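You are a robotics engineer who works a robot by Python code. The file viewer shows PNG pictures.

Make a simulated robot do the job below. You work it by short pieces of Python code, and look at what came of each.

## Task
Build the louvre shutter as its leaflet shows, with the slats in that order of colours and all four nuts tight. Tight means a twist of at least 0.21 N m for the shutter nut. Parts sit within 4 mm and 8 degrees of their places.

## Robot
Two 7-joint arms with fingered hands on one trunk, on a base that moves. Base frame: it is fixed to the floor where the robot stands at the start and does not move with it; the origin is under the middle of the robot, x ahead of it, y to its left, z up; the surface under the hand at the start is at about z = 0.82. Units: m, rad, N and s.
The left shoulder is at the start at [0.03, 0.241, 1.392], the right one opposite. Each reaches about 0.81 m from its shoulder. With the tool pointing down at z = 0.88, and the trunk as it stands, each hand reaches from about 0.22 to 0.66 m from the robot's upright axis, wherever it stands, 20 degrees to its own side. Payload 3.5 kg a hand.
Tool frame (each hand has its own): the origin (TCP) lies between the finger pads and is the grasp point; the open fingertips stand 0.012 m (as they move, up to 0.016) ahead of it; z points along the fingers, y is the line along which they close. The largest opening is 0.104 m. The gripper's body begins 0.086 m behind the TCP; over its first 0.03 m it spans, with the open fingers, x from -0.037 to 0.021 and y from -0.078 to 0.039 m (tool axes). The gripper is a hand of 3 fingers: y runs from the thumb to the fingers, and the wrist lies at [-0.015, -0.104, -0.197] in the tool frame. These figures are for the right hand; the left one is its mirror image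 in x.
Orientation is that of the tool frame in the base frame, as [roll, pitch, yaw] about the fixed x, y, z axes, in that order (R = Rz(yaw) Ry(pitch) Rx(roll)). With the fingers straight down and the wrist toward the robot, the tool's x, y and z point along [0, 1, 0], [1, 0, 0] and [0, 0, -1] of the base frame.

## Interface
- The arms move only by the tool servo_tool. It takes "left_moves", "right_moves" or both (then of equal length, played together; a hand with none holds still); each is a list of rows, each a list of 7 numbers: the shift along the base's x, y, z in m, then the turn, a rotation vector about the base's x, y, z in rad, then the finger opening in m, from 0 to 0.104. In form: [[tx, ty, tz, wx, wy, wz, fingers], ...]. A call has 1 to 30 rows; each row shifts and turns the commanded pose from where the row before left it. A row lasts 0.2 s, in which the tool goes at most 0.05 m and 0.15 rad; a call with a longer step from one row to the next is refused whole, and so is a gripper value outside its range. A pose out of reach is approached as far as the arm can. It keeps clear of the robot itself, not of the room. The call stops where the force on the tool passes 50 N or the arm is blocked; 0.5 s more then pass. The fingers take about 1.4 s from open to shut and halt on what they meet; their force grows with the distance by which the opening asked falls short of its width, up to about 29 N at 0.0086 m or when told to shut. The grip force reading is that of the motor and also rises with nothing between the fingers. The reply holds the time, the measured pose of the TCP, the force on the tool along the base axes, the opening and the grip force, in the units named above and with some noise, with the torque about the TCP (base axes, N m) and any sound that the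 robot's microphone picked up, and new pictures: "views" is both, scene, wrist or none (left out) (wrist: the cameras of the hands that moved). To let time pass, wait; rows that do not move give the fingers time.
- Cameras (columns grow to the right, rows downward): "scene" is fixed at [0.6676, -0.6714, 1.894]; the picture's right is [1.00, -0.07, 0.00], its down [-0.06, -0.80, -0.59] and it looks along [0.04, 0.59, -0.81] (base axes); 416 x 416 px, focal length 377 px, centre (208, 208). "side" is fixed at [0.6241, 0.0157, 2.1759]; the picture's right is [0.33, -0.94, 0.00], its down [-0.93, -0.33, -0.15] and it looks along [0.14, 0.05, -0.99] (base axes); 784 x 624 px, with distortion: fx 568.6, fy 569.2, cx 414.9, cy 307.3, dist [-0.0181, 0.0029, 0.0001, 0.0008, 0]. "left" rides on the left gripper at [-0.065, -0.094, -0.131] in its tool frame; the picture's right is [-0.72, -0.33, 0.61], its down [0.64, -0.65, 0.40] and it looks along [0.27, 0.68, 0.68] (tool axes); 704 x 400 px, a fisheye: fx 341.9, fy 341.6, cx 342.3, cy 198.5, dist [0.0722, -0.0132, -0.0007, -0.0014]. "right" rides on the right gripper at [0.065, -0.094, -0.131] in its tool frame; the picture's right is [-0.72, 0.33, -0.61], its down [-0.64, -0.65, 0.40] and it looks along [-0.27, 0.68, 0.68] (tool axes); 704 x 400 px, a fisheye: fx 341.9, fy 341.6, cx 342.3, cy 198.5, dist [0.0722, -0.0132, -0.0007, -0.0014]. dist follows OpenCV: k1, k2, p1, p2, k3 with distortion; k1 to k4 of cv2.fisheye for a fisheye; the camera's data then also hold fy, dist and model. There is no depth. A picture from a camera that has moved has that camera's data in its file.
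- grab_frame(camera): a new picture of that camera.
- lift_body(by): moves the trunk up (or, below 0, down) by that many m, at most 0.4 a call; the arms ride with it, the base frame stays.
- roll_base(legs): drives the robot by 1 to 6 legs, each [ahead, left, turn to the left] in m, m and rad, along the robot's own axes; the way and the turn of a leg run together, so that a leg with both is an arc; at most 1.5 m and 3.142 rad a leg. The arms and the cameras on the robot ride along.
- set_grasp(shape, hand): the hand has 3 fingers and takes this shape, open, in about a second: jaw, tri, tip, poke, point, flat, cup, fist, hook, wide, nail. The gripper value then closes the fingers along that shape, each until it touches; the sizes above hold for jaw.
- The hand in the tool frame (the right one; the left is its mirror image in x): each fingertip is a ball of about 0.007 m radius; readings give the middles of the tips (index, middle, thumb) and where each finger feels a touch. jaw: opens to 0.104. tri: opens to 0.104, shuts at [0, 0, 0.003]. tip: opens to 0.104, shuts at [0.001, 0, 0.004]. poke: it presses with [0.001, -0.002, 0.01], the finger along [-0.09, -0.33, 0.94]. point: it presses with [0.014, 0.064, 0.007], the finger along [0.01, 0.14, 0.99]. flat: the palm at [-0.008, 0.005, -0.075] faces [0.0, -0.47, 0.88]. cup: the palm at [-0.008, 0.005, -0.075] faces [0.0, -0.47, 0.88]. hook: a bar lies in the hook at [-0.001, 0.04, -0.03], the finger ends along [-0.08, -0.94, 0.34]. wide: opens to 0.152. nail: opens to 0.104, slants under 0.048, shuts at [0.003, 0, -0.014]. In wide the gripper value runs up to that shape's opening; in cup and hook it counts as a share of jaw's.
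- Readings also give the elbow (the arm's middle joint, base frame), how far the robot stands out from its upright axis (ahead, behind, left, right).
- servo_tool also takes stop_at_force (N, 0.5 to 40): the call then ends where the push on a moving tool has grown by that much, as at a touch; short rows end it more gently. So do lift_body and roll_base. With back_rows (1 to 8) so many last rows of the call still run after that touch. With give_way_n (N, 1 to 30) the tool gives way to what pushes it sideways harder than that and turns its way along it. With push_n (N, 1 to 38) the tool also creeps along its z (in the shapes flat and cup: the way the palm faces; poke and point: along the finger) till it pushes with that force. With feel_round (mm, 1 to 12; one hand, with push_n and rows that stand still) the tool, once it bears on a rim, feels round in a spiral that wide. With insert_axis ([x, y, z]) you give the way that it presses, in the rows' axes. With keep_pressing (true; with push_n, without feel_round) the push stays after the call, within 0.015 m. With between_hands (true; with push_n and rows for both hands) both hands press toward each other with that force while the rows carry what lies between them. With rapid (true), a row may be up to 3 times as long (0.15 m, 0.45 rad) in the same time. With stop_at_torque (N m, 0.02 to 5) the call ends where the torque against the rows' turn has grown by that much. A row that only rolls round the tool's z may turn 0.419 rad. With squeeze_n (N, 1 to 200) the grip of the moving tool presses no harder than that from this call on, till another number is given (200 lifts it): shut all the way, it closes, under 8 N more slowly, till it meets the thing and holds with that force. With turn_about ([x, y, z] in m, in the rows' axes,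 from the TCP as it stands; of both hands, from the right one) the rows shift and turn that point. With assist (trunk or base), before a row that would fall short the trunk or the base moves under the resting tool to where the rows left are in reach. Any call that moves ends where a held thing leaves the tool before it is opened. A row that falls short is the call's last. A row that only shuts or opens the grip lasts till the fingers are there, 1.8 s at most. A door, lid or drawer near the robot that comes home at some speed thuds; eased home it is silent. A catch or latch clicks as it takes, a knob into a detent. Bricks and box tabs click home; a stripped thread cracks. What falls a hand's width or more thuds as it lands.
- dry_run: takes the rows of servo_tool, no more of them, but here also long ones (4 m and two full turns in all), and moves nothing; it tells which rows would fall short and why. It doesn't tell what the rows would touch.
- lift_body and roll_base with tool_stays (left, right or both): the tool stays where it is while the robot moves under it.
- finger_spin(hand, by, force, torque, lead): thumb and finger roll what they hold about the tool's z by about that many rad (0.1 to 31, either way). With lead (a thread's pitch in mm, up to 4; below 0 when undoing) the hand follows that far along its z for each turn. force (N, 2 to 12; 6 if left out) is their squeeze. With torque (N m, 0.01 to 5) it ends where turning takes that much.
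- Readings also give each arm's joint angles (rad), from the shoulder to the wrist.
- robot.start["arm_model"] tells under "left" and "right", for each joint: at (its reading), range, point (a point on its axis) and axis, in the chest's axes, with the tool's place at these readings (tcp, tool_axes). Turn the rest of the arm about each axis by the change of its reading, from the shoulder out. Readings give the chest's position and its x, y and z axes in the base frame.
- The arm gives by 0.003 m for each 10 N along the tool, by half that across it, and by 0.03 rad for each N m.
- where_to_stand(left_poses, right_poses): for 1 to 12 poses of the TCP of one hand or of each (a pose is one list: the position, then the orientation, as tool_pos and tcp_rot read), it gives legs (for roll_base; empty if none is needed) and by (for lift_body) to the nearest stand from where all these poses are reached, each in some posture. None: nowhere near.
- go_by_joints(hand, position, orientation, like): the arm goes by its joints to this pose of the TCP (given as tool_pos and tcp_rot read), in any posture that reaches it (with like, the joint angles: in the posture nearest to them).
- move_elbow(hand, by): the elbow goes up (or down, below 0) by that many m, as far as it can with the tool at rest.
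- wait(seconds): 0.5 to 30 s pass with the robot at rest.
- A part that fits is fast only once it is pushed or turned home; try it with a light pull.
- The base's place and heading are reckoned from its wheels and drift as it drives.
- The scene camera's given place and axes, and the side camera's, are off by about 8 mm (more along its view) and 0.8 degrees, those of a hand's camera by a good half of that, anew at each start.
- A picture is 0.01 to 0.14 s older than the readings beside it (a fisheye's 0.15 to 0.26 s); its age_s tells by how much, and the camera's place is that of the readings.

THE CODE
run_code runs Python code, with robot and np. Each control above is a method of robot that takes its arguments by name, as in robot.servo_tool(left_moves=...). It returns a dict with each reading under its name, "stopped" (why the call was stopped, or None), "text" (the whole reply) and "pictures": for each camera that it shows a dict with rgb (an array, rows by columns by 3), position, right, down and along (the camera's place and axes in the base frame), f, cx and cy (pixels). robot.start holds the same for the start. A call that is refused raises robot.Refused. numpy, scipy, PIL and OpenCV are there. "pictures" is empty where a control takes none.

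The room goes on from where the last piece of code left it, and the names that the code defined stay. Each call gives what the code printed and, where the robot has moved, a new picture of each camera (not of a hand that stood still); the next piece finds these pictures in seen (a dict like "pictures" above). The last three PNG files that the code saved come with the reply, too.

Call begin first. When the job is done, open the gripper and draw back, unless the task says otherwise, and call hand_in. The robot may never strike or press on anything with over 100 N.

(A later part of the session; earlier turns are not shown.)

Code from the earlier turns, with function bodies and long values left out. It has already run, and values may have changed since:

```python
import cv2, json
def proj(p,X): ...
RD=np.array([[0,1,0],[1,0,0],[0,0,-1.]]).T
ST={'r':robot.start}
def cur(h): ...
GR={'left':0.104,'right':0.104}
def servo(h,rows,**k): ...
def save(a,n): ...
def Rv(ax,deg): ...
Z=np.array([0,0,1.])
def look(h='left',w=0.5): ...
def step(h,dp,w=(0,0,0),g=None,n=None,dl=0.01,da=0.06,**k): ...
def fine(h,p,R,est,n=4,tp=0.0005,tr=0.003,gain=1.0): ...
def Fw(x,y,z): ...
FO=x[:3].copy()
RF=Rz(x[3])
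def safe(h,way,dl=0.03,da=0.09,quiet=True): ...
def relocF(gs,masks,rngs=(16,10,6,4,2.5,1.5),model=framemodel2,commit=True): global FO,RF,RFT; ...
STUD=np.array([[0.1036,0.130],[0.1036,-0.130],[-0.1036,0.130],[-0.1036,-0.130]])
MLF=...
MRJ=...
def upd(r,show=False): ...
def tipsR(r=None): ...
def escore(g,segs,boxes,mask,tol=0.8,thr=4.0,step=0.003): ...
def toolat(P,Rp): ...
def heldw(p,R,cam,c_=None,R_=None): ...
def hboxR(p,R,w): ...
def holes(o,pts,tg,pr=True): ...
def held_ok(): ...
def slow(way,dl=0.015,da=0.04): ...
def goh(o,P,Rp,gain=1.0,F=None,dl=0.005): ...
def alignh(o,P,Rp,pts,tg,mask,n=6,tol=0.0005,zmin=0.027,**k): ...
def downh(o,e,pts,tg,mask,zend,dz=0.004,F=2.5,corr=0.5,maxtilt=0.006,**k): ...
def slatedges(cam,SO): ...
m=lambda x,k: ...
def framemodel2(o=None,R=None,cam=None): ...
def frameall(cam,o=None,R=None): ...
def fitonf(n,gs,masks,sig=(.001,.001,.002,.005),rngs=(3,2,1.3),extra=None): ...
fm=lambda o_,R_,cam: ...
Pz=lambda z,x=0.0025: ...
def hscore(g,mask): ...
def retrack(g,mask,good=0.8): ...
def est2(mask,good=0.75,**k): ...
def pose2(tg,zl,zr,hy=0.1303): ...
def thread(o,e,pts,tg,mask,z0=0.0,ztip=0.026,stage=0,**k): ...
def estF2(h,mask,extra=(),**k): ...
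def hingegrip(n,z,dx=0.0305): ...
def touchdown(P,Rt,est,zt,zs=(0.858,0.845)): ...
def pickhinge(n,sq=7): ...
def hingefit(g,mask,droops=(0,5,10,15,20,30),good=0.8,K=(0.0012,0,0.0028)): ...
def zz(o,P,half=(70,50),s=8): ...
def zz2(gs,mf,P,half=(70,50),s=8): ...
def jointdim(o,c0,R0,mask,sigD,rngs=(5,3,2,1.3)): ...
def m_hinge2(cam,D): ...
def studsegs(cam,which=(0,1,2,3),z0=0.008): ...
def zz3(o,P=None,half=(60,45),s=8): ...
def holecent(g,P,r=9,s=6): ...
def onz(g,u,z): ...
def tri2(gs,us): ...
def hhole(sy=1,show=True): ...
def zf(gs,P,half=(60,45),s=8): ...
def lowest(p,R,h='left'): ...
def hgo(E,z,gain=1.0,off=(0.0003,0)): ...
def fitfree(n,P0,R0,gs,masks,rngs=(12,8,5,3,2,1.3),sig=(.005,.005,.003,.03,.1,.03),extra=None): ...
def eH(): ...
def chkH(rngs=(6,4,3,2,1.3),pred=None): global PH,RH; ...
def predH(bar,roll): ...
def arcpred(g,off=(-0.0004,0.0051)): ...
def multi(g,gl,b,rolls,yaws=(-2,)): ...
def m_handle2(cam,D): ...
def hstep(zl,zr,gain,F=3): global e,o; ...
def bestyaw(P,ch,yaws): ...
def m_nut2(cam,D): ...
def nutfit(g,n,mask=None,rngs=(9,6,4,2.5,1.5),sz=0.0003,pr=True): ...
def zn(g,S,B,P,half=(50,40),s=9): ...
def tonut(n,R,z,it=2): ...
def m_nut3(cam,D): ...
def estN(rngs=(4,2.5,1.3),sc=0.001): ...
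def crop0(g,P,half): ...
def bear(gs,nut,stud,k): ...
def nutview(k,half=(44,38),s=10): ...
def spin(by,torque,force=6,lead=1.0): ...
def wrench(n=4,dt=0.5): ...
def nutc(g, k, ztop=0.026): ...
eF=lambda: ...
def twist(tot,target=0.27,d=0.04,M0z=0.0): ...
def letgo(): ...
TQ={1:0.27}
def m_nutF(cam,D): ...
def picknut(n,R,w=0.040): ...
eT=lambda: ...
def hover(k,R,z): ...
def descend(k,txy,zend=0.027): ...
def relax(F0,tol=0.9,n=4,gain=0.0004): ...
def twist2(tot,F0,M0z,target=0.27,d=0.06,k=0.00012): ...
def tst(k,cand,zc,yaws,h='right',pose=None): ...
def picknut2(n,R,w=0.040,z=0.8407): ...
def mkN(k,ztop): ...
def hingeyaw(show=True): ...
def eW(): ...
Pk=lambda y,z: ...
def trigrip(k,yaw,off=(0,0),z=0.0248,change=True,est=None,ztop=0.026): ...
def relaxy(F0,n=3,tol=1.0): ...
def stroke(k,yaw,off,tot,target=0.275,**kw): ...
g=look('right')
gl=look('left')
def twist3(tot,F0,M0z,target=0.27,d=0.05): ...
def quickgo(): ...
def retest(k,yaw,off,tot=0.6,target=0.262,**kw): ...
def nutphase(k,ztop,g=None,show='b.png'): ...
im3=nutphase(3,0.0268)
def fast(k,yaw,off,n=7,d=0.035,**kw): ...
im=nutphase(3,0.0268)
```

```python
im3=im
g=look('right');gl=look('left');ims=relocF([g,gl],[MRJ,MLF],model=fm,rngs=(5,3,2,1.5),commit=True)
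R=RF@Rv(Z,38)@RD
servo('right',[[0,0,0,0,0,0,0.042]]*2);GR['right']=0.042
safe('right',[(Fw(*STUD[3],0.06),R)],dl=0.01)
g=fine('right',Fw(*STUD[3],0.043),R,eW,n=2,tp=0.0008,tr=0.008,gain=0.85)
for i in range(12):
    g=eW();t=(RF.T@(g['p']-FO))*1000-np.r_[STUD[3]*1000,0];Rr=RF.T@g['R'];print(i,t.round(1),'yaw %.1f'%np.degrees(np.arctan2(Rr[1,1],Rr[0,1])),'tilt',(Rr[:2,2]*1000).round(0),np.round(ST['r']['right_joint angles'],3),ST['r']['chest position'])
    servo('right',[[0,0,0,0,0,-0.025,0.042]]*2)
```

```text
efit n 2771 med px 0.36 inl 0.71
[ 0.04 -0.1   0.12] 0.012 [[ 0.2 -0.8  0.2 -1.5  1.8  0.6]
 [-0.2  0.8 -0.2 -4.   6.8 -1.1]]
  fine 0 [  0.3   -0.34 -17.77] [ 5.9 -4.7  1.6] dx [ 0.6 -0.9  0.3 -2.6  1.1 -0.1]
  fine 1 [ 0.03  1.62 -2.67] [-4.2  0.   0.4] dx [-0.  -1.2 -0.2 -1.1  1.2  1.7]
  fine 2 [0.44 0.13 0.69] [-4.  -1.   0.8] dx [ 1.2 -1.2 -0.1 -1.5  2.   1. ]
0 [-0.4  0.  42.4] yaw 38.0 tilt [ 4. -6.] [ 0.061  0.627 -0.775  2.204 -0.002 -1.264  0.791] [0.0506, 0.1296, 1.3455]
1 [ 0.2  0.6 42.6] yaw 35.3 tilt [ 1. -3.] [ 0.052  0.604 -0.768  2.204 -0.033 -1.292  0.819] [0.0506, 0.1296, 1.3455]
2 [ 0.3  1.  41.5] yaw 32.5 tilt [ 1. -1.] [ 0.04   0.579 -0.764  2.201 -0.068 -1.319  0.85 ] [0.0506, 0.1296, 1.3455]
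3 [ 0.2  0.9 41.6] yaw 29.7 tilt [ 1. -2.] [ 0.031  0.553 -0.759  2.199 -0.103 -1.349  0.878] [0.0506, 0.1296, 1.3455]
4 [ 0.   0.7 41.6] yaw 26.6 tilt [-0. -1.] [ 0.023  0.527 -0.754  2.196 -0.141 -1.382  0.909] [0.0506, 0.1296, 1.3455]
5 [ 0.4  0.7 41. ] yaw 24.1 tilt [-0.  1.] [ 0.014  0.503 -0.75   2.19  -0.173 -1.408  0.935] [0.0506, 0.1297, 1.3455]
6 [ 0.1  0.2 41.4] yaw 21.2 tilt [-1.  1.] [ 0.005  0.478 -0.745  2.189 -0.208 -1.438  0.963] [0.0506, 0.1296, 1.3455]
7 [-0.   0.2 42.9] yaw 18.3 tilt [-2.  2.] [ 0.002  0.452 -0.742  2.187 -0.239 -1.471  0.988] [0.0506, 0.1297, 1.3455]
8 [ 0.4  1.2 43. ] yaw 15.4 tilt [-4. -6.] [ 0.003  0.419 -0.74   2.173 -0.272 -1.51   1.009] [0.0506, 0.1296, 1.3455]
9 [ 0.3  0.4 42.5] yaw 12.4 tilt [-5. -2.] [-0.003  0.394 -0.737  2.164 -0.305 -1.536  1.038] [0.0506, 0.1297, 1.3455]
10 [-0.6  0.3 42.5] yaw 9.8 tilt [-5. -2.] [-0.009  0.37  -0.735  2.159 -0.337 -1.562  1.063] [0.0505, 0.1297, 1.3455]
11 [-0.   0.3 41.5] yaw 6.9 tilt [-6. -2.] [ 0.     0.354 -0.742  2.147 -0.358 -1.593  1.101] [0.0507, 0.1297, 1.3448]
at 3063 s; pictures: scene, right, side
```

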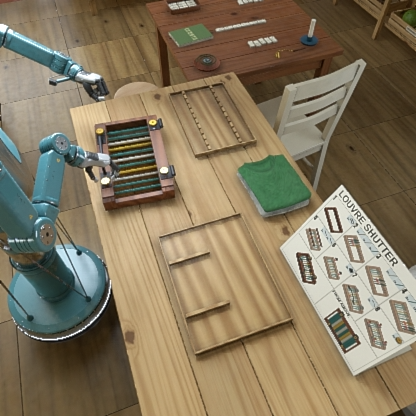

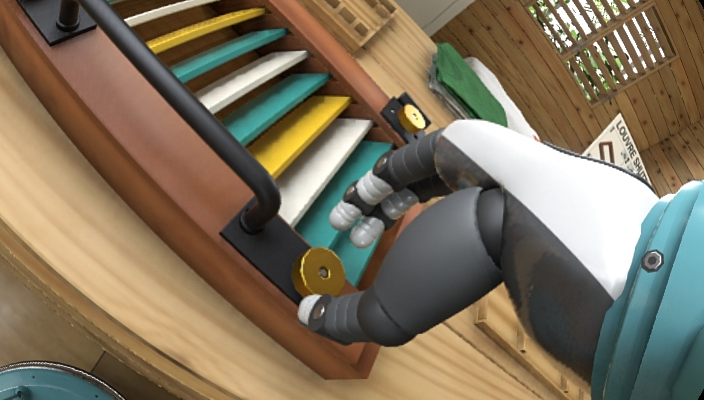

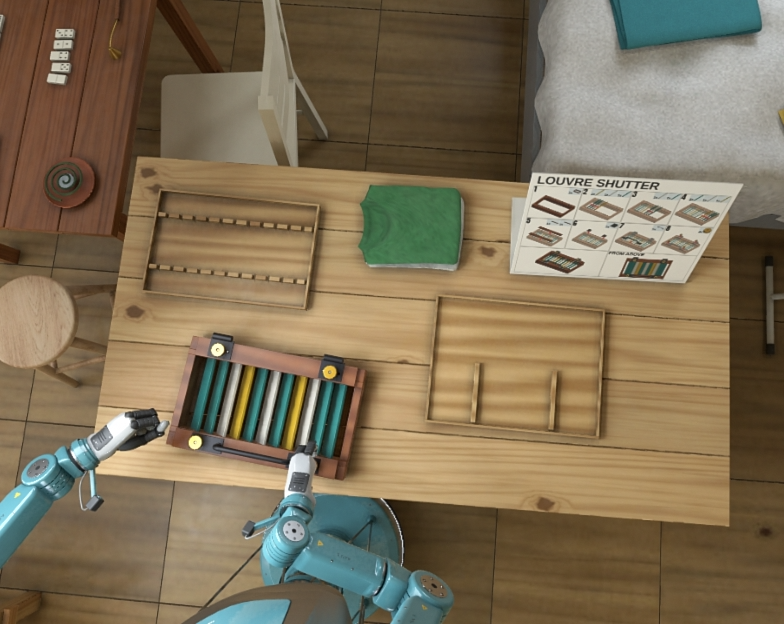

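```python
ps=np.radians(25);off=-0.0020*np.array([-np.sin(ps),np.cos(ps)])+[-0.0003,-0.0002]
out=retest(3,25,tuple(off),tot=0.6,z=0.0252,ztop=0.027)
safe('right',[(Fw(STUD[3][0]+0.03,STUD[3][1]-0.04,0.065),RF@Rv(Z,30)@RD)],dl=0.01)
im=nutphase(3,0.0268);save(np.hstack([im3,im]),'b.png')
```

```text
fine 0 [  1.24  -1.75 -11.36] [-3.  -0.9  2.3] dx [ 0.5 -1.6 -0.3 -2.3  4.4  1.3]
  fine 1 [ 0.5   0.43 -1.1 ] [ 4.1 -2.   2. ] dx [ 0.6 -1.6 -0.9 -0.7  0.5  1.2]
  fine 2 [-1.28 -0.33  0.24] [-4.5  0.2  2. ] dx [ 0.  -1.2 -0.7 -1.2  3.3  1.7]
  fine 3 [0.43 0.48 0.37] [ 4.5 -3.2 -7. ] dx [ 0.9 -1.1 -0.5 -0.8  2.1  1.6]
nut [-0.1646 -0.2552] 0.6976607496216537
  fine 0 [ 0.25  0.14 -3.11] [2.  4.3 0.2] dx [ 0.5 -1.2  0.  -0.4  2.7  0.9]
  fine 1 [ 0.76  0.96 -1.46] [3.6 4.1 1.2] dx [ 1.1 -1.2  0.5 -2.9  1.8 -0.6]
  fine 2 [-0.98 -0.75 -0.32] [-8.6 -0.5  0.7] dx [ 0.1 -1.5  0.1 -1.8 -0.5  0.8]
  fine 3 [-0.28 -0.75 -0.33] [ 0.4 -3.4  1.4] dx [ 0.6  0.  -0.9 -1.9  0.3  0.2]
open [-0.1  -0.04 -0.02] [-0.001 -0.006  0.011]
[0.9 0.1 0. ] ff 5.6 w 24.4 tips [[9.0, 18.3, 3.2], [-8.5, 15.8, 3.5], [0.1, -21.1, 3.1]] touch [[5.9, 13.1, 3.5], [-6.6, 12.4, 4.0], [2.2, -15.4, 2.8]] F [0.7 0.1 0.2]
   F [ 1.1 -0.1 -0.1] along y 0.9
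14 [ 1.1 -0.5 -0.1] [ 0.007 -0.025  0.029] ff 10.2 w 22.4 tips [[9.3, 17.3, 4.4], [-9.7, 15.0, 3.7], [-0.4, -20.1, 2.8]] touch [[6.7, 11.7, 4.3], [-6.3, 11.7, 3.1], [0.6, -14.5, 3.6]] F [ 0.9 -1.1  0.2]
27 [ 1.4 -1.   0.2] [ 0.009 -0.01   0.069] ff 27.1 w 17.7 tips [[8.4, 16.3, 4.3], [-8.7, 15.3, 4.4], [-1.2, -19.1, 2.2]] touch [[6.9, 11.7, 4.0], [-7.6, 10.8, 3.9], [0.6, -14.5, 3.3]] F [ 1.2 -1.   0.1]
  0.05 Mz 0.159 F [ 1.6 -0.4 -0. ] ff 27 [-101.9 -130.3   26.5] [[8.5, 12.0, 3.1], [-7.3, 11.4, 4.1], [1.6, -14.7, 3.1]] 
  0.10 Mz 0.139 F [ 2.2 -1.3  0.1] ff 27 [-102.4 -130.2   25. ] [[6.9, 10.8, 3.4], [-8.0, 11.4, 4.8], [6.2, -13.3, 3.9]] 
  0.15 Mz 0.024 F [0.6 3.7 0.1] ff 27 [-103.1 -127.4   26.7] [[6.8, 10.5, 2.6], [-9.0, 12.2, 3.8], [3.0, -14.1, 3.0]]
at 3098 s; pictures: scene, right, side, b.png
```

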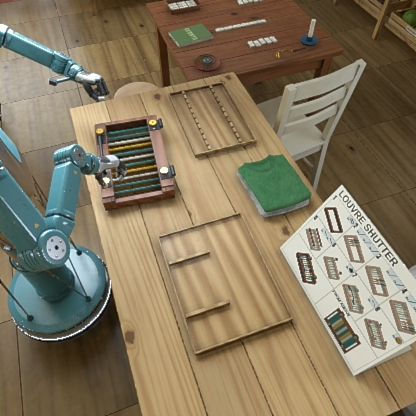

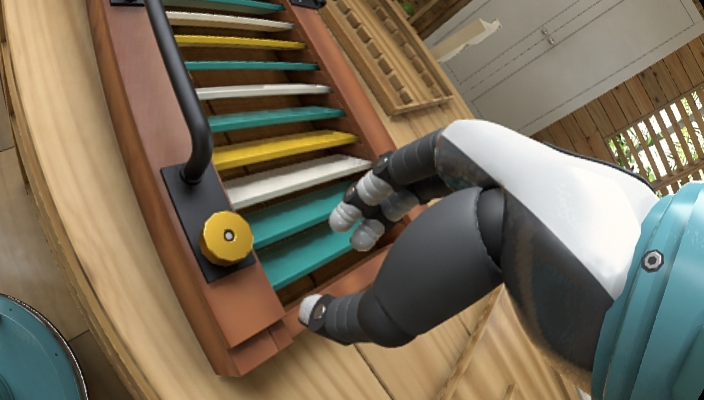

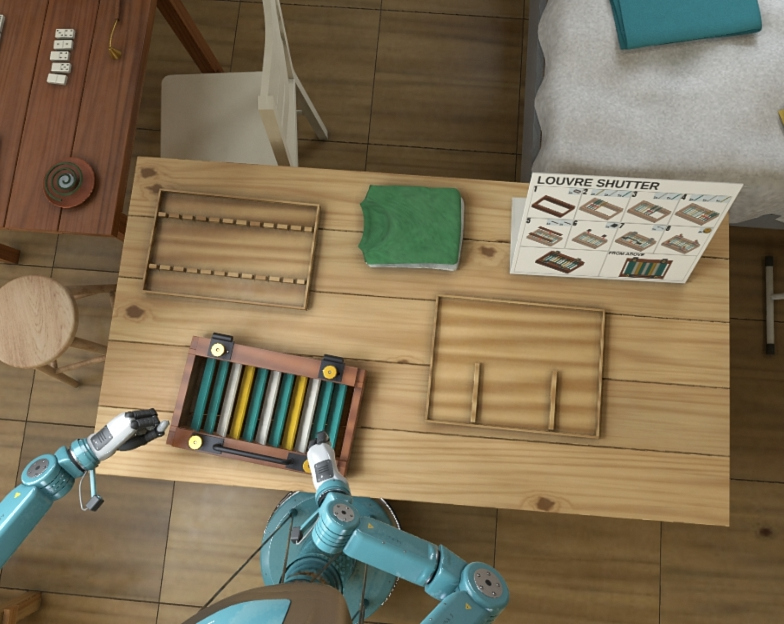

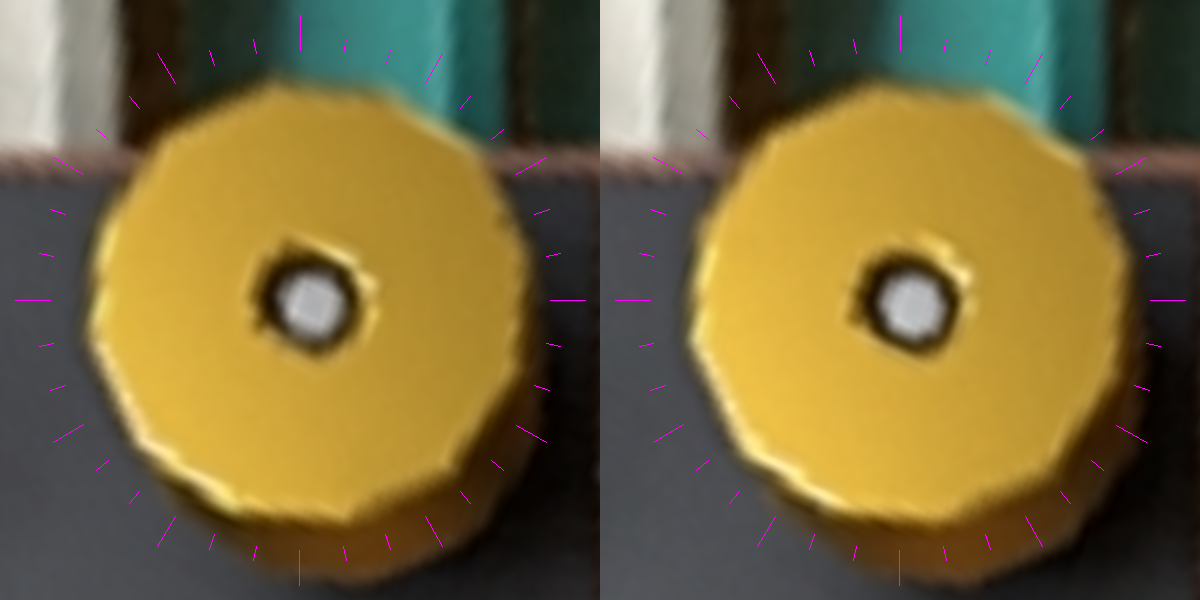

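```python
im3=im
ps=np.radians(10);off=-0.0007*np.array([-np.sin(ps),np.cos(ps)])+[-0.0003,-0.0002]
out=retest(3,10,tuple(off),tot=0.55,z=0.0252,ztop=0.027)
safe('right',[(Fw(STUD[3][0]+0.03,STUD[3][1]-0.04,0.065),RF@Rv(Z,30)@RD)],dl=0.01)
im=nutphase(3,0.0268);save(np.hstack([im3,im]),'b.png')
```

```text
fine 0 [ -1.02  -1.27 -12.17] [  1.7 -11.   -4.2] dx [-0.6 -1.   1.4 -1.   6.3 -0.7]
  fine 1 [-0.23 -0.08 -0.61] [ 1.4 -1.6 -6.5] dx [ 0.5 -2.3  0.5  1.5  5.4  0.4]
nut [-0.376  -0.8894] 0.8148960181170372
  fine 0 [-0.65  0.19 -1.17] [0.6 0.  1.6] dx [-0.4 -1.1  0.5  2.2  6.6  0.9]
  fine 1 [ 0.44 -0.09 -1.29] [ 0.5 -0.1  1.8] dx [ 0.3 -0.7  0.5  2.7  6.6 -0. ]
  fine 2 [ 0.49 -0.19 -0.31] [ 0.9 -0.5  2. ] dx [ 0.5 -1.   0.9  2.4  6.8  1.7]
open [-0.06  0.08 -0.07] [-0.008 -0.002 -0.004]
[1.6 0.7 0.2] ff 4.6 w 23.9 tips [[8.2, 18.7, 4.1], [-9.3, 18.0, 3.8], [-0.1, -19.6, 2.9]] touch [[4.0, 12.1, 3.6], [-7.3, 12.8, 4.0], [-0.5, -13.8, 2.6]] F [ 1.9  0.3 -0.1]
   F [1.6 1.  0.1] along y 1.8
   F [-0.4 -1.8  0.1] along y -0.7
14 [-0.9 -1.3 -0.3] [ 0.022 -0.005  0.049] ff 13.9 w 21.5 tips [[8.0, 15.7, 2.7], [-8.6, 17.0, 3.7], [-0.4, -18.5, 3.0]] touch [[4.9, 12.3, 2.7], [-8.0, 12.7, 3.5], [-1.6, -13.8, 2.6]] F [-1.2 -0.9 -0.4]
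27 [-2.6 -0.7 -0. ] [ 0.035 -0.022  0.059] ff 27.0 w 17.6 tips [[10.0, 14.2, 2.2], [-11.4, 17.0, 3.8], [0.0, -17.5, 2.4]] touch [[6.1, 10.6, 3.2], [-9.4, 13.4, 4.0], [-0.6, -13.1, 2.6]] F [-3.1 -0.1  0.1]
  0.05 Mz 0.119 F [-3.5  0.  -0.1] ff 26 [-102.4 -128.7   26.5] [[7.0, 10.8, 3.8], [-8.5, 12.5, 3.7], [-1.1, -14.3, 3.0]] 
  0.10 Mz 0.044 F [-3.9 -0.9  0. ] ff 27 [-102.4 -129.7   26.3] [[5.7, 11.9, 4.1], [-8.5, 14.0, 3.4], [-0.9, -14.2, 3.1]]
at 3130 s; pictures: scene, side, b.png
```

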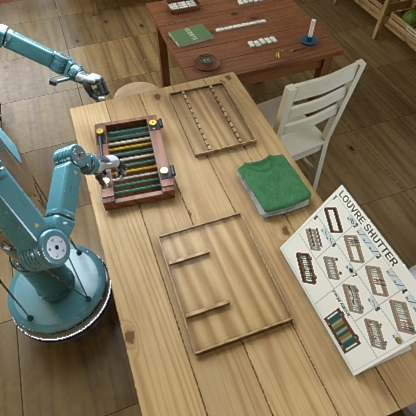

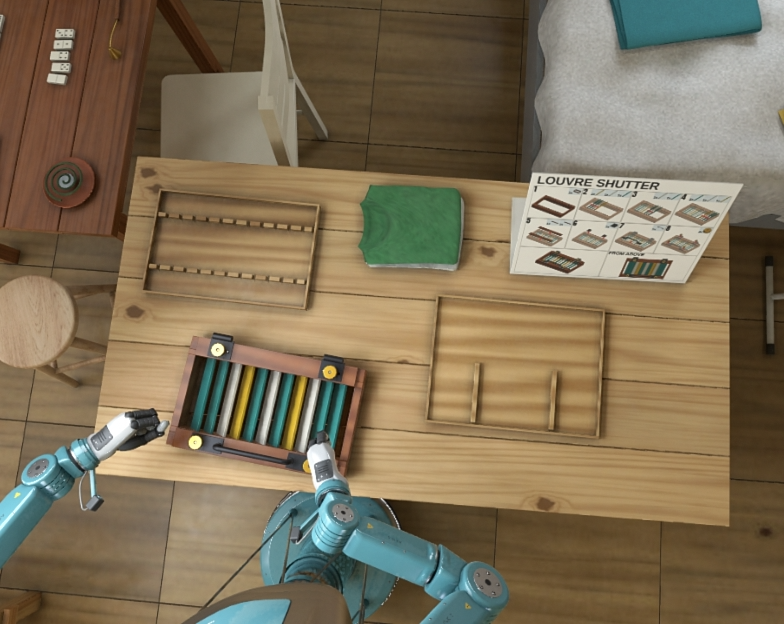

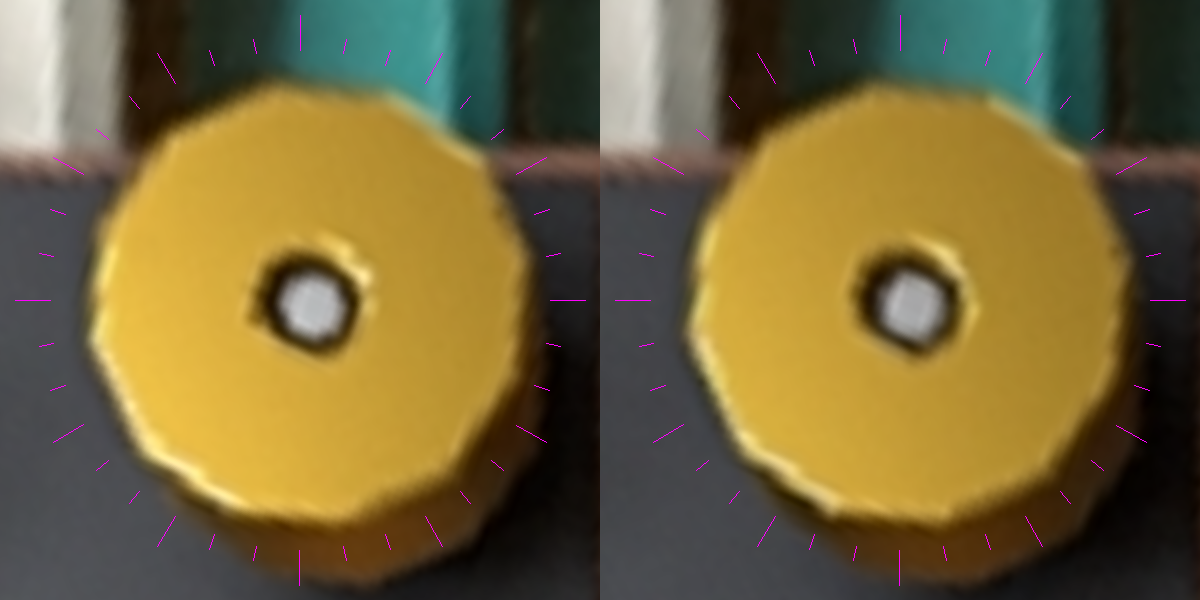

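```python
im3=im
step('right',[0,0,0.02],dl=0.008);upd(robot.set_grasp(shape='tip',hand='right'))
g=look('right');gl=look('left');ims=relocF([g,gl],[MRJ,MLF],model=fm,rngs=(5,3,2,1.5),commit=True)
ps=np.radians(41);off=0.0008*np.array([np.cos(ps),np.sin(ps)])+[-0.0003,-0.0005]
out=retest(3,41,tuple(off),tot=0.40,z=0.0252,ztop=0.027)
safe('right',[(Fw(STUD[3][0]+0.03,STUD[3][1]-0.04,0.065),RF@Rv(Z,30)@RD)],dl=0.01)
im=nutphase(3,0.0268);save(np.hstack([im3,im]),'b.png')
```

```text
efit n 2957 med px 0.36 inl 0.70
[-0.04  0.34  0.17] -0.006 [[ 0.3 -1.1  0.  -1.3  2.5  0.3]
 [-0.3  1.1 -0.1 -4.2  6.8 -1. ]]
  fine 0 [ -0.86  -0.28 -10.67] [-2.6 -5.9 -3.5] dx [ 0.7 -0.6 -0.5 -0.3  2.9  0.6]
  fine 1 [-0.4   0.19 -1.01] [ 0.6  3.6 -3.6] dx [ 0.5 -1.5 -0.  -1.9  0.2 -0. ]
  fine 2 [-0.09  1.05 -0.12] [ 1.3  3.1 -3.4] dx [ 0.7 -1.2  0.5 -2.4  0.2  1. ]
  fine 3 [-0.64 -0.89  0.95] [-1.8 -4.7  4.9] dx [ 0.4 -0.8 -0.9 -1.4  0.5  2.1]
nut [-0.0463 -0.3354] 0.8501599674987704
  fine 0 [ 1.12 -0.94 -2.78] [ 1.2  1.8 -3.5] dx [ 1.3 -0.6  0.3 -1.1  0.7 -0.3]
  fine 1 [ 0.59  0.39 -0.79] [ 1.5  1.9 -3. ] dx [ 0.4 -0.6  0.1 -1.6  1.7 -1. ]
  fine 2 [ 0.74  0.3  -0.64] [-0.6 -6.   6.9] dx [ 0.6 -0.9  0.5 -3.2 -0.8 -0.6]
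  fine 3 [-0.51 -0.23  0.13] [ 1.5  1.9 -2.1] dx [ 0.3 -0.6 -0.3 -1.7  1.3 -1.3]
open [-0.03  0.13  0.07] [ 0.001 -0.003  0.001]
[ 0.6 -0.2  0.3] ff 6.0 w 23.2 tips [[-0.3, 16.9, 4.4], [-9.6, -3.6, -59.0], [-0.5, -21.8, 2.7]] touch [[0.0, 13.0, 3.8], None, [0.9, -14.8, 3.0]] F [ 0.8 -0.1  0.5]
   F [ 0.5  0.1 -0.1] along y 0.4
14 [-0.1  0.3 -0.2] [-0.004 -0.022  0.019] ff 14.0 w 21.0 tips [[-0.3, 16.9, 4.4], [-8.7, -2.6, -58.6], [-0.3, -20.2, 3.3]] touch [[0.1, 13.2, 4.2], None, [-0.5, -14.9, 2.6]] F [-0.3  0.4 -0.2]
27 [-0.2  0.6  0.1] [ 0.003 -0.008  0.034] ff 27.0 w 18.4 tips [[-0.2, 16.3, 3.4], [-8.7, -2.6, -58.6], [-1.6, -19.9, 3.5]] touch [[0.3, 12.9, 3.9], None, [0.6, -15.5, 2.5]] F [-0.1  0.8  0. ]
  0.05 Mz 0.124 F [-0.2  1.6  2.5] ff 27 [-103.9 -129.6   24.5] [[-0.7, 13.5, 3.9], None, [-1.1, -14.9, 3.4]] 
  0.10 Mz 0.169 F [-1.8  0.9  2.8] ff 27 [-103.7 -129.3   24.5] [[-1.7, 12.9, 3.9], None, [-0.6, -14.7, 2.6]] 
  0.15 Mz 0.194 F [-1.   0.9  2.4] ff 26 [-101.4 -130.5   25. ] [[2.1, 12.8, 3.9], None, [-0.1, -15.7, 2.7]] 
  0.20 Mz 0.249 F [-1.6  0.1  0.4] ff 27 [-101.1 -130.5   25.2] [[-0.3, 13.4, 3.9], None, [1.3, -14.9, 3.0]] 
  0.25 Mz 0.239 F [-0.2 -0.2 -0.1] ff 27 [-101.2 -130.5   25.3] [[-0.1, 12.6, 4.5], None, [1.4, -14.7, 3.2]] 
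  0.30 Mz 0.284 F [ 0.3 -0.6  2.1] ff 27 [-101.2 -130.5   25. ] [[0.2, 13.3, 3.4], None, [1.1, -14.8, 2.3]] 
  0.35 Mz 0.319 F [ 0.2 -0.6  3.1] ff 27 [-101.3 -130.5   24.9] [[0.2, 13.2, 4.3], None, [1.3, -15.1, 3.4]]
at 3176 s; pictures: scene, side, b.png
```

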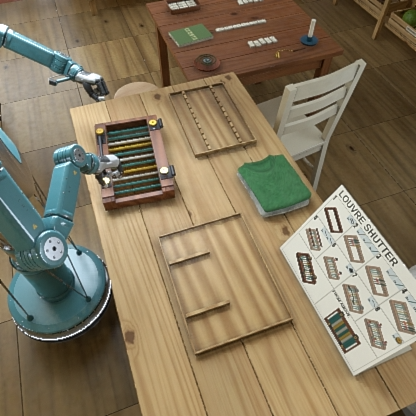

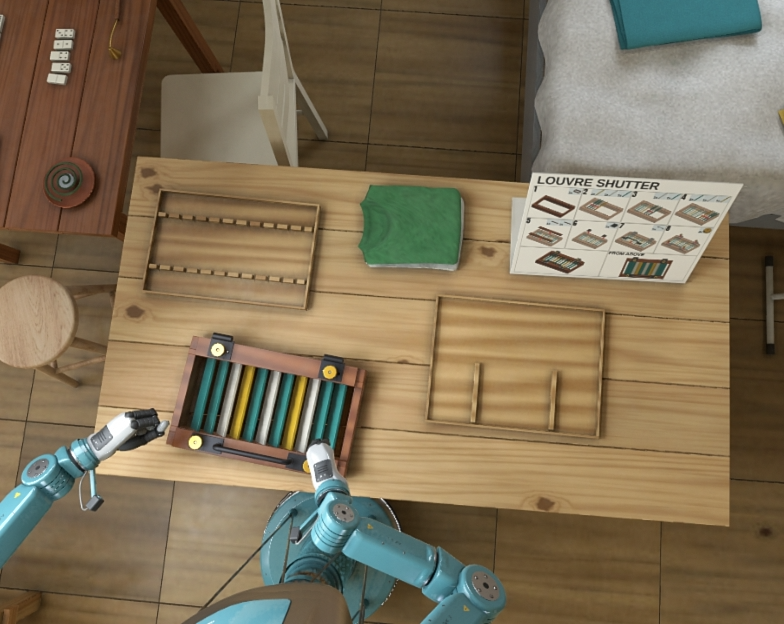

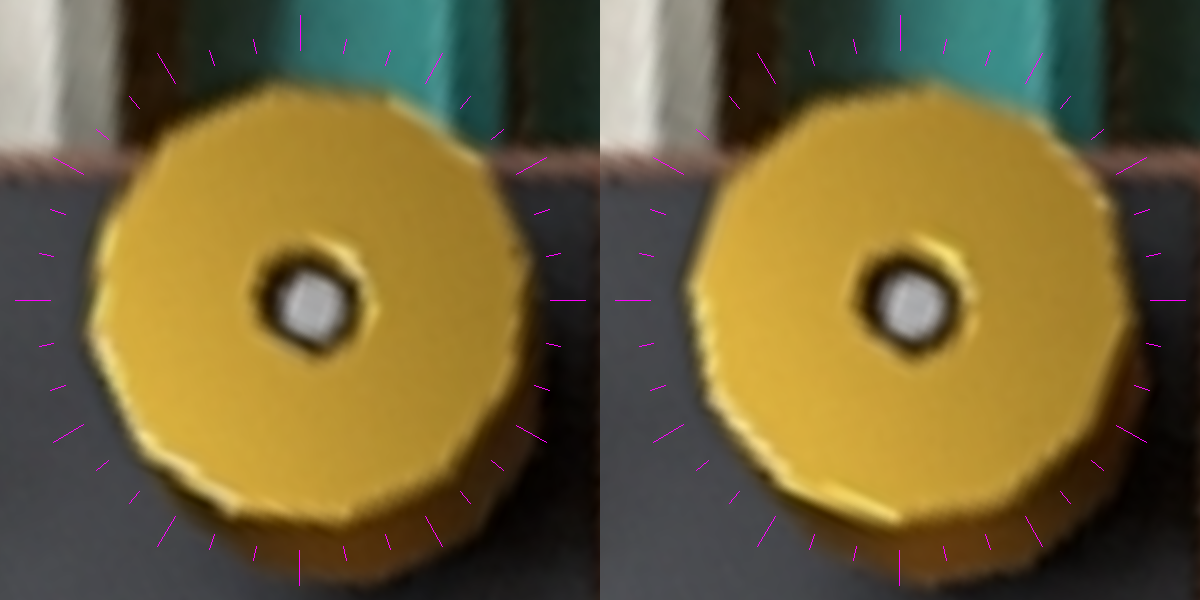

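```python
im3=im;TQ[3]=0.30;t3=ST['r']['t']
safe('right',[(Fw(-0.04,-0.17,0.09),RF@Rv(Z,45)@RD),(Fw(STUD[1][0]+0.04,STUD[1][1]+0.03,0.075),RF@Rv(Z,100)@RD)],dl=0.015,da=0.07)
g=look('right');gl=look('left');ims=relocF([g,gl],[MRJ,MLF],model=fm,rngs=(10,7,5,3,2,1.5),commit=True)
save(ims[0],'a.png');im1=nutphase(1,0.026)
```

```text
efit n 3228 med px 0.39 inl 0.70
[ 1.24 -0.44 -0.24] 0.108 [[-0.6 -0.5  0.5  0.7 -5.2  1.3]
 [ 0.6  0.5 -0.4 -4.5  6.3  0.7]]
at 3183 s; pictures: scene, right, side, a.png, b.png
```

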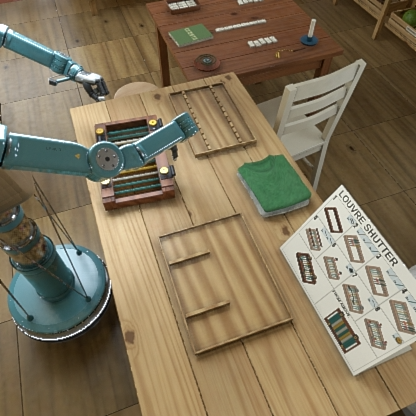

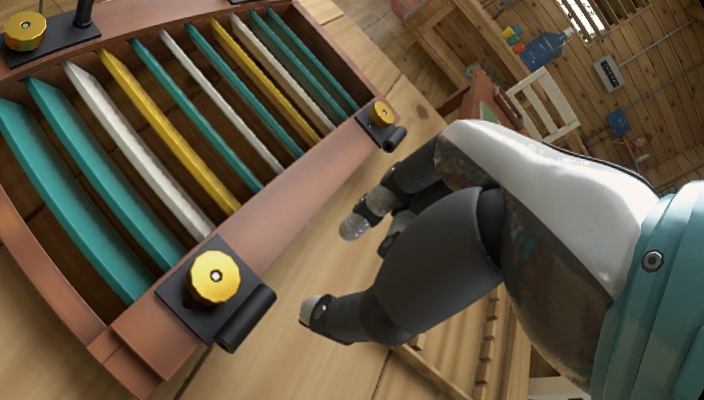

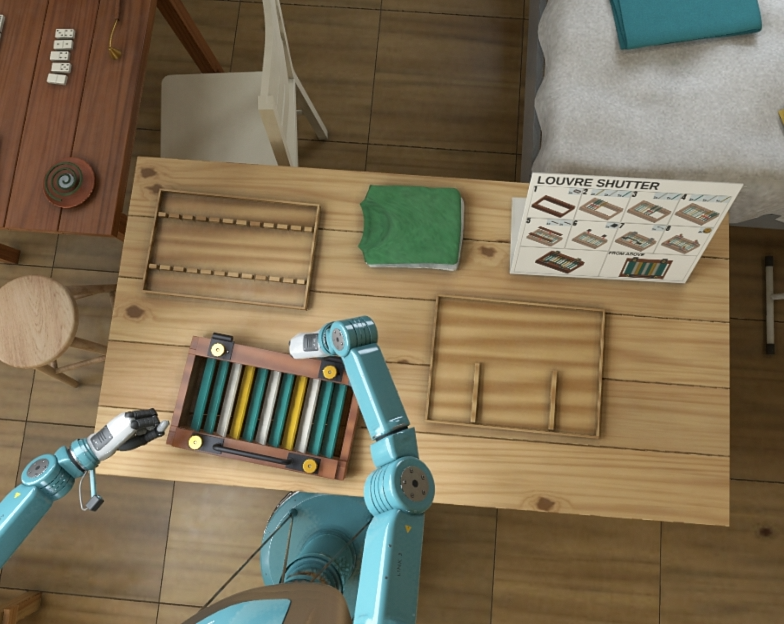

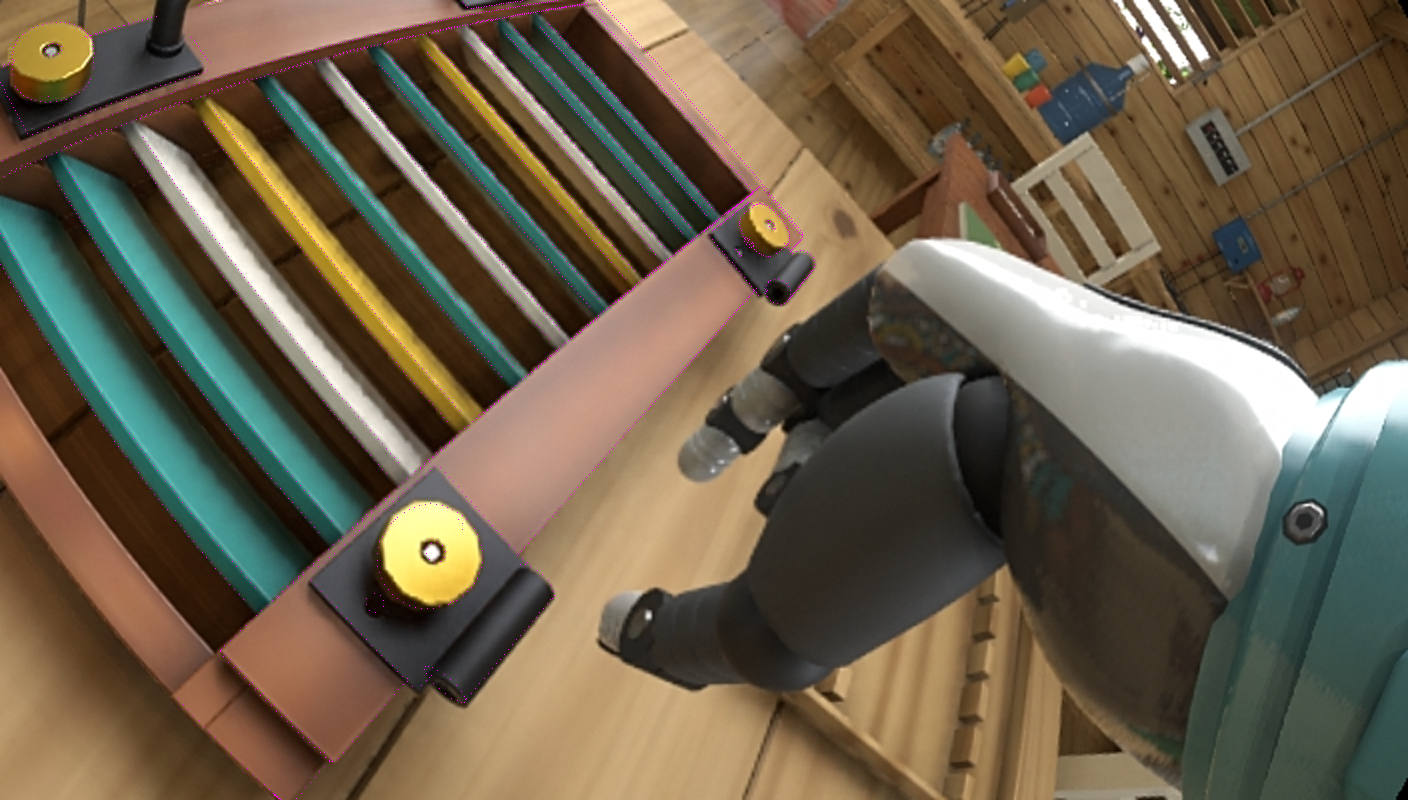

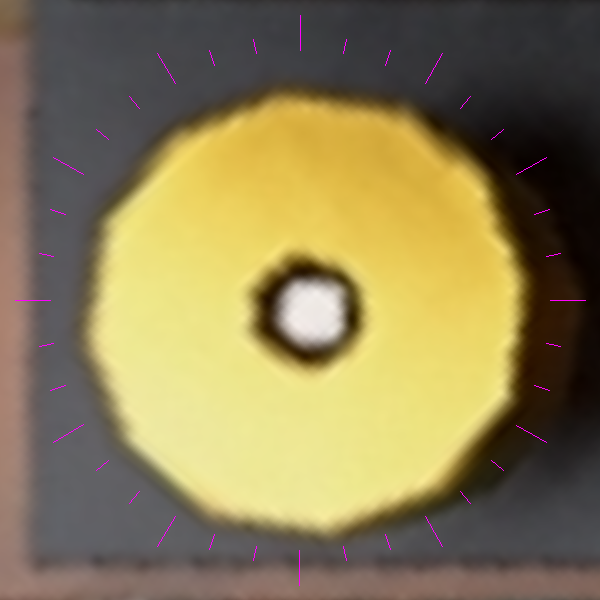

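```python
def tilt(n=8):
    v=[]
    for i in range(n):
        r=upd(robot.wait(seconds=0.5));tc=r.get('right_touch')
        if tc and tc[0] is not None and tc[2] is not None: v.append([tc[0][0],tc[2][0]])
    m=np.mean(v,0)*1000;t=np.degrees(np.arcsin(np.clip((m[1]-m[0])/11,-1,1)));print('touch x index,thumb',m.round(2),'tilt %.1f'%t);return t
def offs(yaw,b=(0,0)): ps=np.radians(yaw);return tuple(0.0008*np.array([np.cos(ps),np.sin(ps)])+b)
F0,M0=trigrip(1,98,offs(98,(-0.0002,-0.0005)),change=False);t=tilt();quickgo()
```

```text
fine 0 [ 1.19 -0.54 -8.5 ] [ 1.9  8.3 -9.6] dx [-0.8 -0.9 -1.2  2.2 -2.2  3.4]
  fine 1 [-0.9   0.18 -1.94] [-1.7 -1.7 -2. ] dx [ 0.   0.3 -2.   1.4  0.7  3.2]
  fine 2 [ 0.29 -0.   -0.09] [-0.9 -0.4 -0.6] dx [-0.3 -0.3 -1.2  1.2 -2.1  1.3]
nut [-0.605  -0.7403] 0.7005293137065431
  fine 0 [-1.11 -1.18 -2.37] [ 2.4 -6.   1.5] dx [-0.4 -0.  -1.4  1.6  1.4  6.6]
  fine 1 [-0.23 -0.02  0.3 ] [5.3 0.9 0.5] dx [ 0.2 -0.3 -2.1  0.3  3.3  5.8]
open [ 0.01 -0.03 -0.1 ] [ 0.004 -0.009 -0.002]
[-0.4  1.5 -0.2] ff 5.6 w 23.6 tips [[0.5, 17.3, 4.2], [-8.0, -3.0, -59.0], [0.4, -21.1, 3.5]] touch [[1.9, 12.6, 3.9], None, [-1.6, -15.4, 2.3]] F [-0.1  1.9 -0.6]
touch x index,thumb [ 1.   -0.78] tilt -9.3
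at 3206 s; pictures: scene, right, side
```

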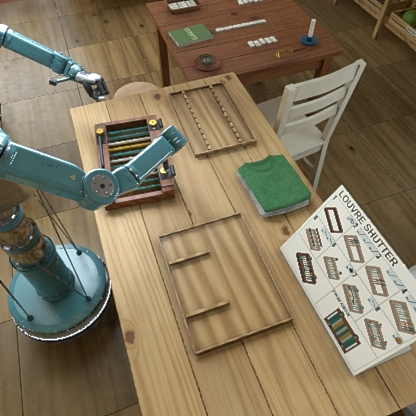

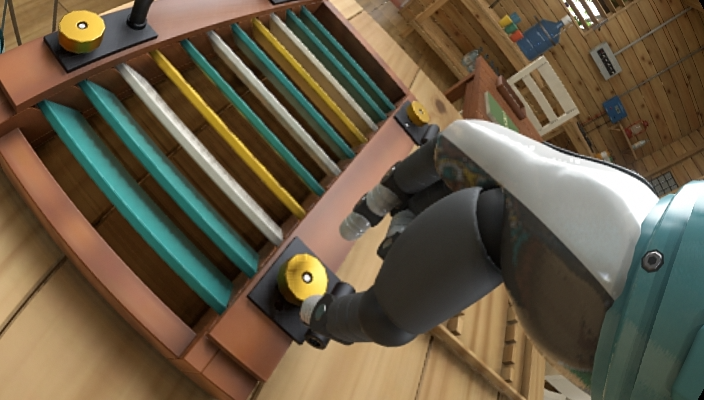

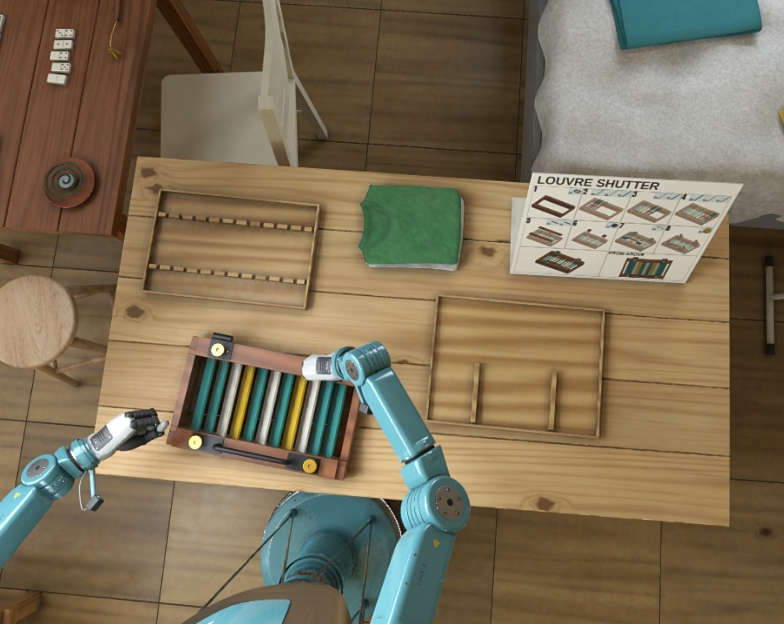

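```python
def retest2(k,yaw,b,tot=0.40,target=0.262,**kw):
    F0,M0=trigrip(k,yaw,offs(yaw,b),change=False,**kw);relaxy(F0);t=tilt(6)
    if t<-10 or t>14: quickgo();print('not on flats');return None
    for sq in (14,27):
        servo('right',[[0,0,0,0,0,0,0.0]]*2,squeeze_n=sq);F,M=wrench(2);print(sq,(F-F0).round(1),(M-M0).round(3),tipsR())
        if np.linalg.norm((F-F0)[:2])>3.0: quickgo();print('side force, let go');return None
    out=twist3(tot,F0,M0[2],target=target)
    quickgo();return out
out=retest2(1,86,(-0.0003,-0.0002))
safe('right',[(Fw(STUD[1][0]+0.04,STUD[1][1]+0.03,0.075),RF@Rv(Z,100)@RD)],dl=0.01,da=0.06)
im=nutphase(1,0.026);save(np.hstack([im1,im]),'b.png')
```

```text
fine 0 [ -0.88  -0.87 -10.74] [-2.5  1.6 -5.8] dx [-0.8 -0.  -1.2  2.  -2.6  2.8]
  fine 1 [ 0.81 -0.63 -1.66] [-2.7  1.3  2.7] dx [-0.3 -0.2 -1.4  0.5 -4.7  2.4]
  fine 2 [-0.13 -0.18 -0.59] [-2.3  0.8  2.4] dx [ 0.  -0.3 -0.9  0.6 -4.   1.8]
nut [-0.5982 -0.1113] 0.7930813046480246
  fine 0 [-0.62 -0.18 -1.88] [ 2.9 -2.3 -2.2] dx [-0.5 -0.3 -1.3  1.5 -3.4  2. ]
  fine 1 [ 0.53  0.31 -0.3 ] [ 2.9 -2.2 -2.4] dx [ 0.8 -0.8 -1.1  1.2 -3.7  1.9]
open [-0.01 -0.05 -0.04] [ 0.002 -0.007  0.002]
[-0.4 -0.2  0.3] ff 6.2 w 24.5 tips [[-0.5, 18.0, 4.5], [-9.3, -2.8, -58.2], [0.5, -20.2, 2.5]] touch [[-0.1, 12.8, 4.2], None, [-0.2, -14.0, 3.0]] F [-0.7  0.1 -0. ]
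   F [-0.3 -0.5  0.3] along y -0.5
touch x index,thumb [0.3  0.17] tilt -0.7
14 [-1.5 -2.3  0.2] [-0.015  0.018 -0.002] ff 13.9 w 23.2 tips [[-0.1, 16.4, 4.6], [-9.3, -2.8, -58.2], [0.6, -20.2, 3.3]] touch [[-0.5, 13.9, 4.1], None, [-0.1, -13.7, 3.3]] F [-1.8 -2.2  0.1]
27 [-1.6 -1.9  0.2] [-0.023  0.039  0.017] ff 26.4 w 21.5 tips [[-0.2, 16.9, 2.9], [-9.3, -2.8, -58.2], [-0.4, -18.3, 3.1]] touch [[-0.3, 12.6, 3.0], None, [-0.1, -13.7, 2.7]] F [-1.8 -1.4  0.6]
  0.05 Mz 0.062 F [-2.9 -0.2 -0.2] ff 28 [ 102.6 -130.3   26.2] [[0.1, 13.3, 3.1], None, [-0.9, -14.3, 3.2]] 
  0.10 Mz 0.102 F [-3.3 -2.2  0.4] ff 27 [ 104.3 -129.3   27.2] [[0.9, 12.8, 3.5], None, [-0.9, -13.2, 3.0]]
at 3239 s; pictures: scene, right, side, b.png
```

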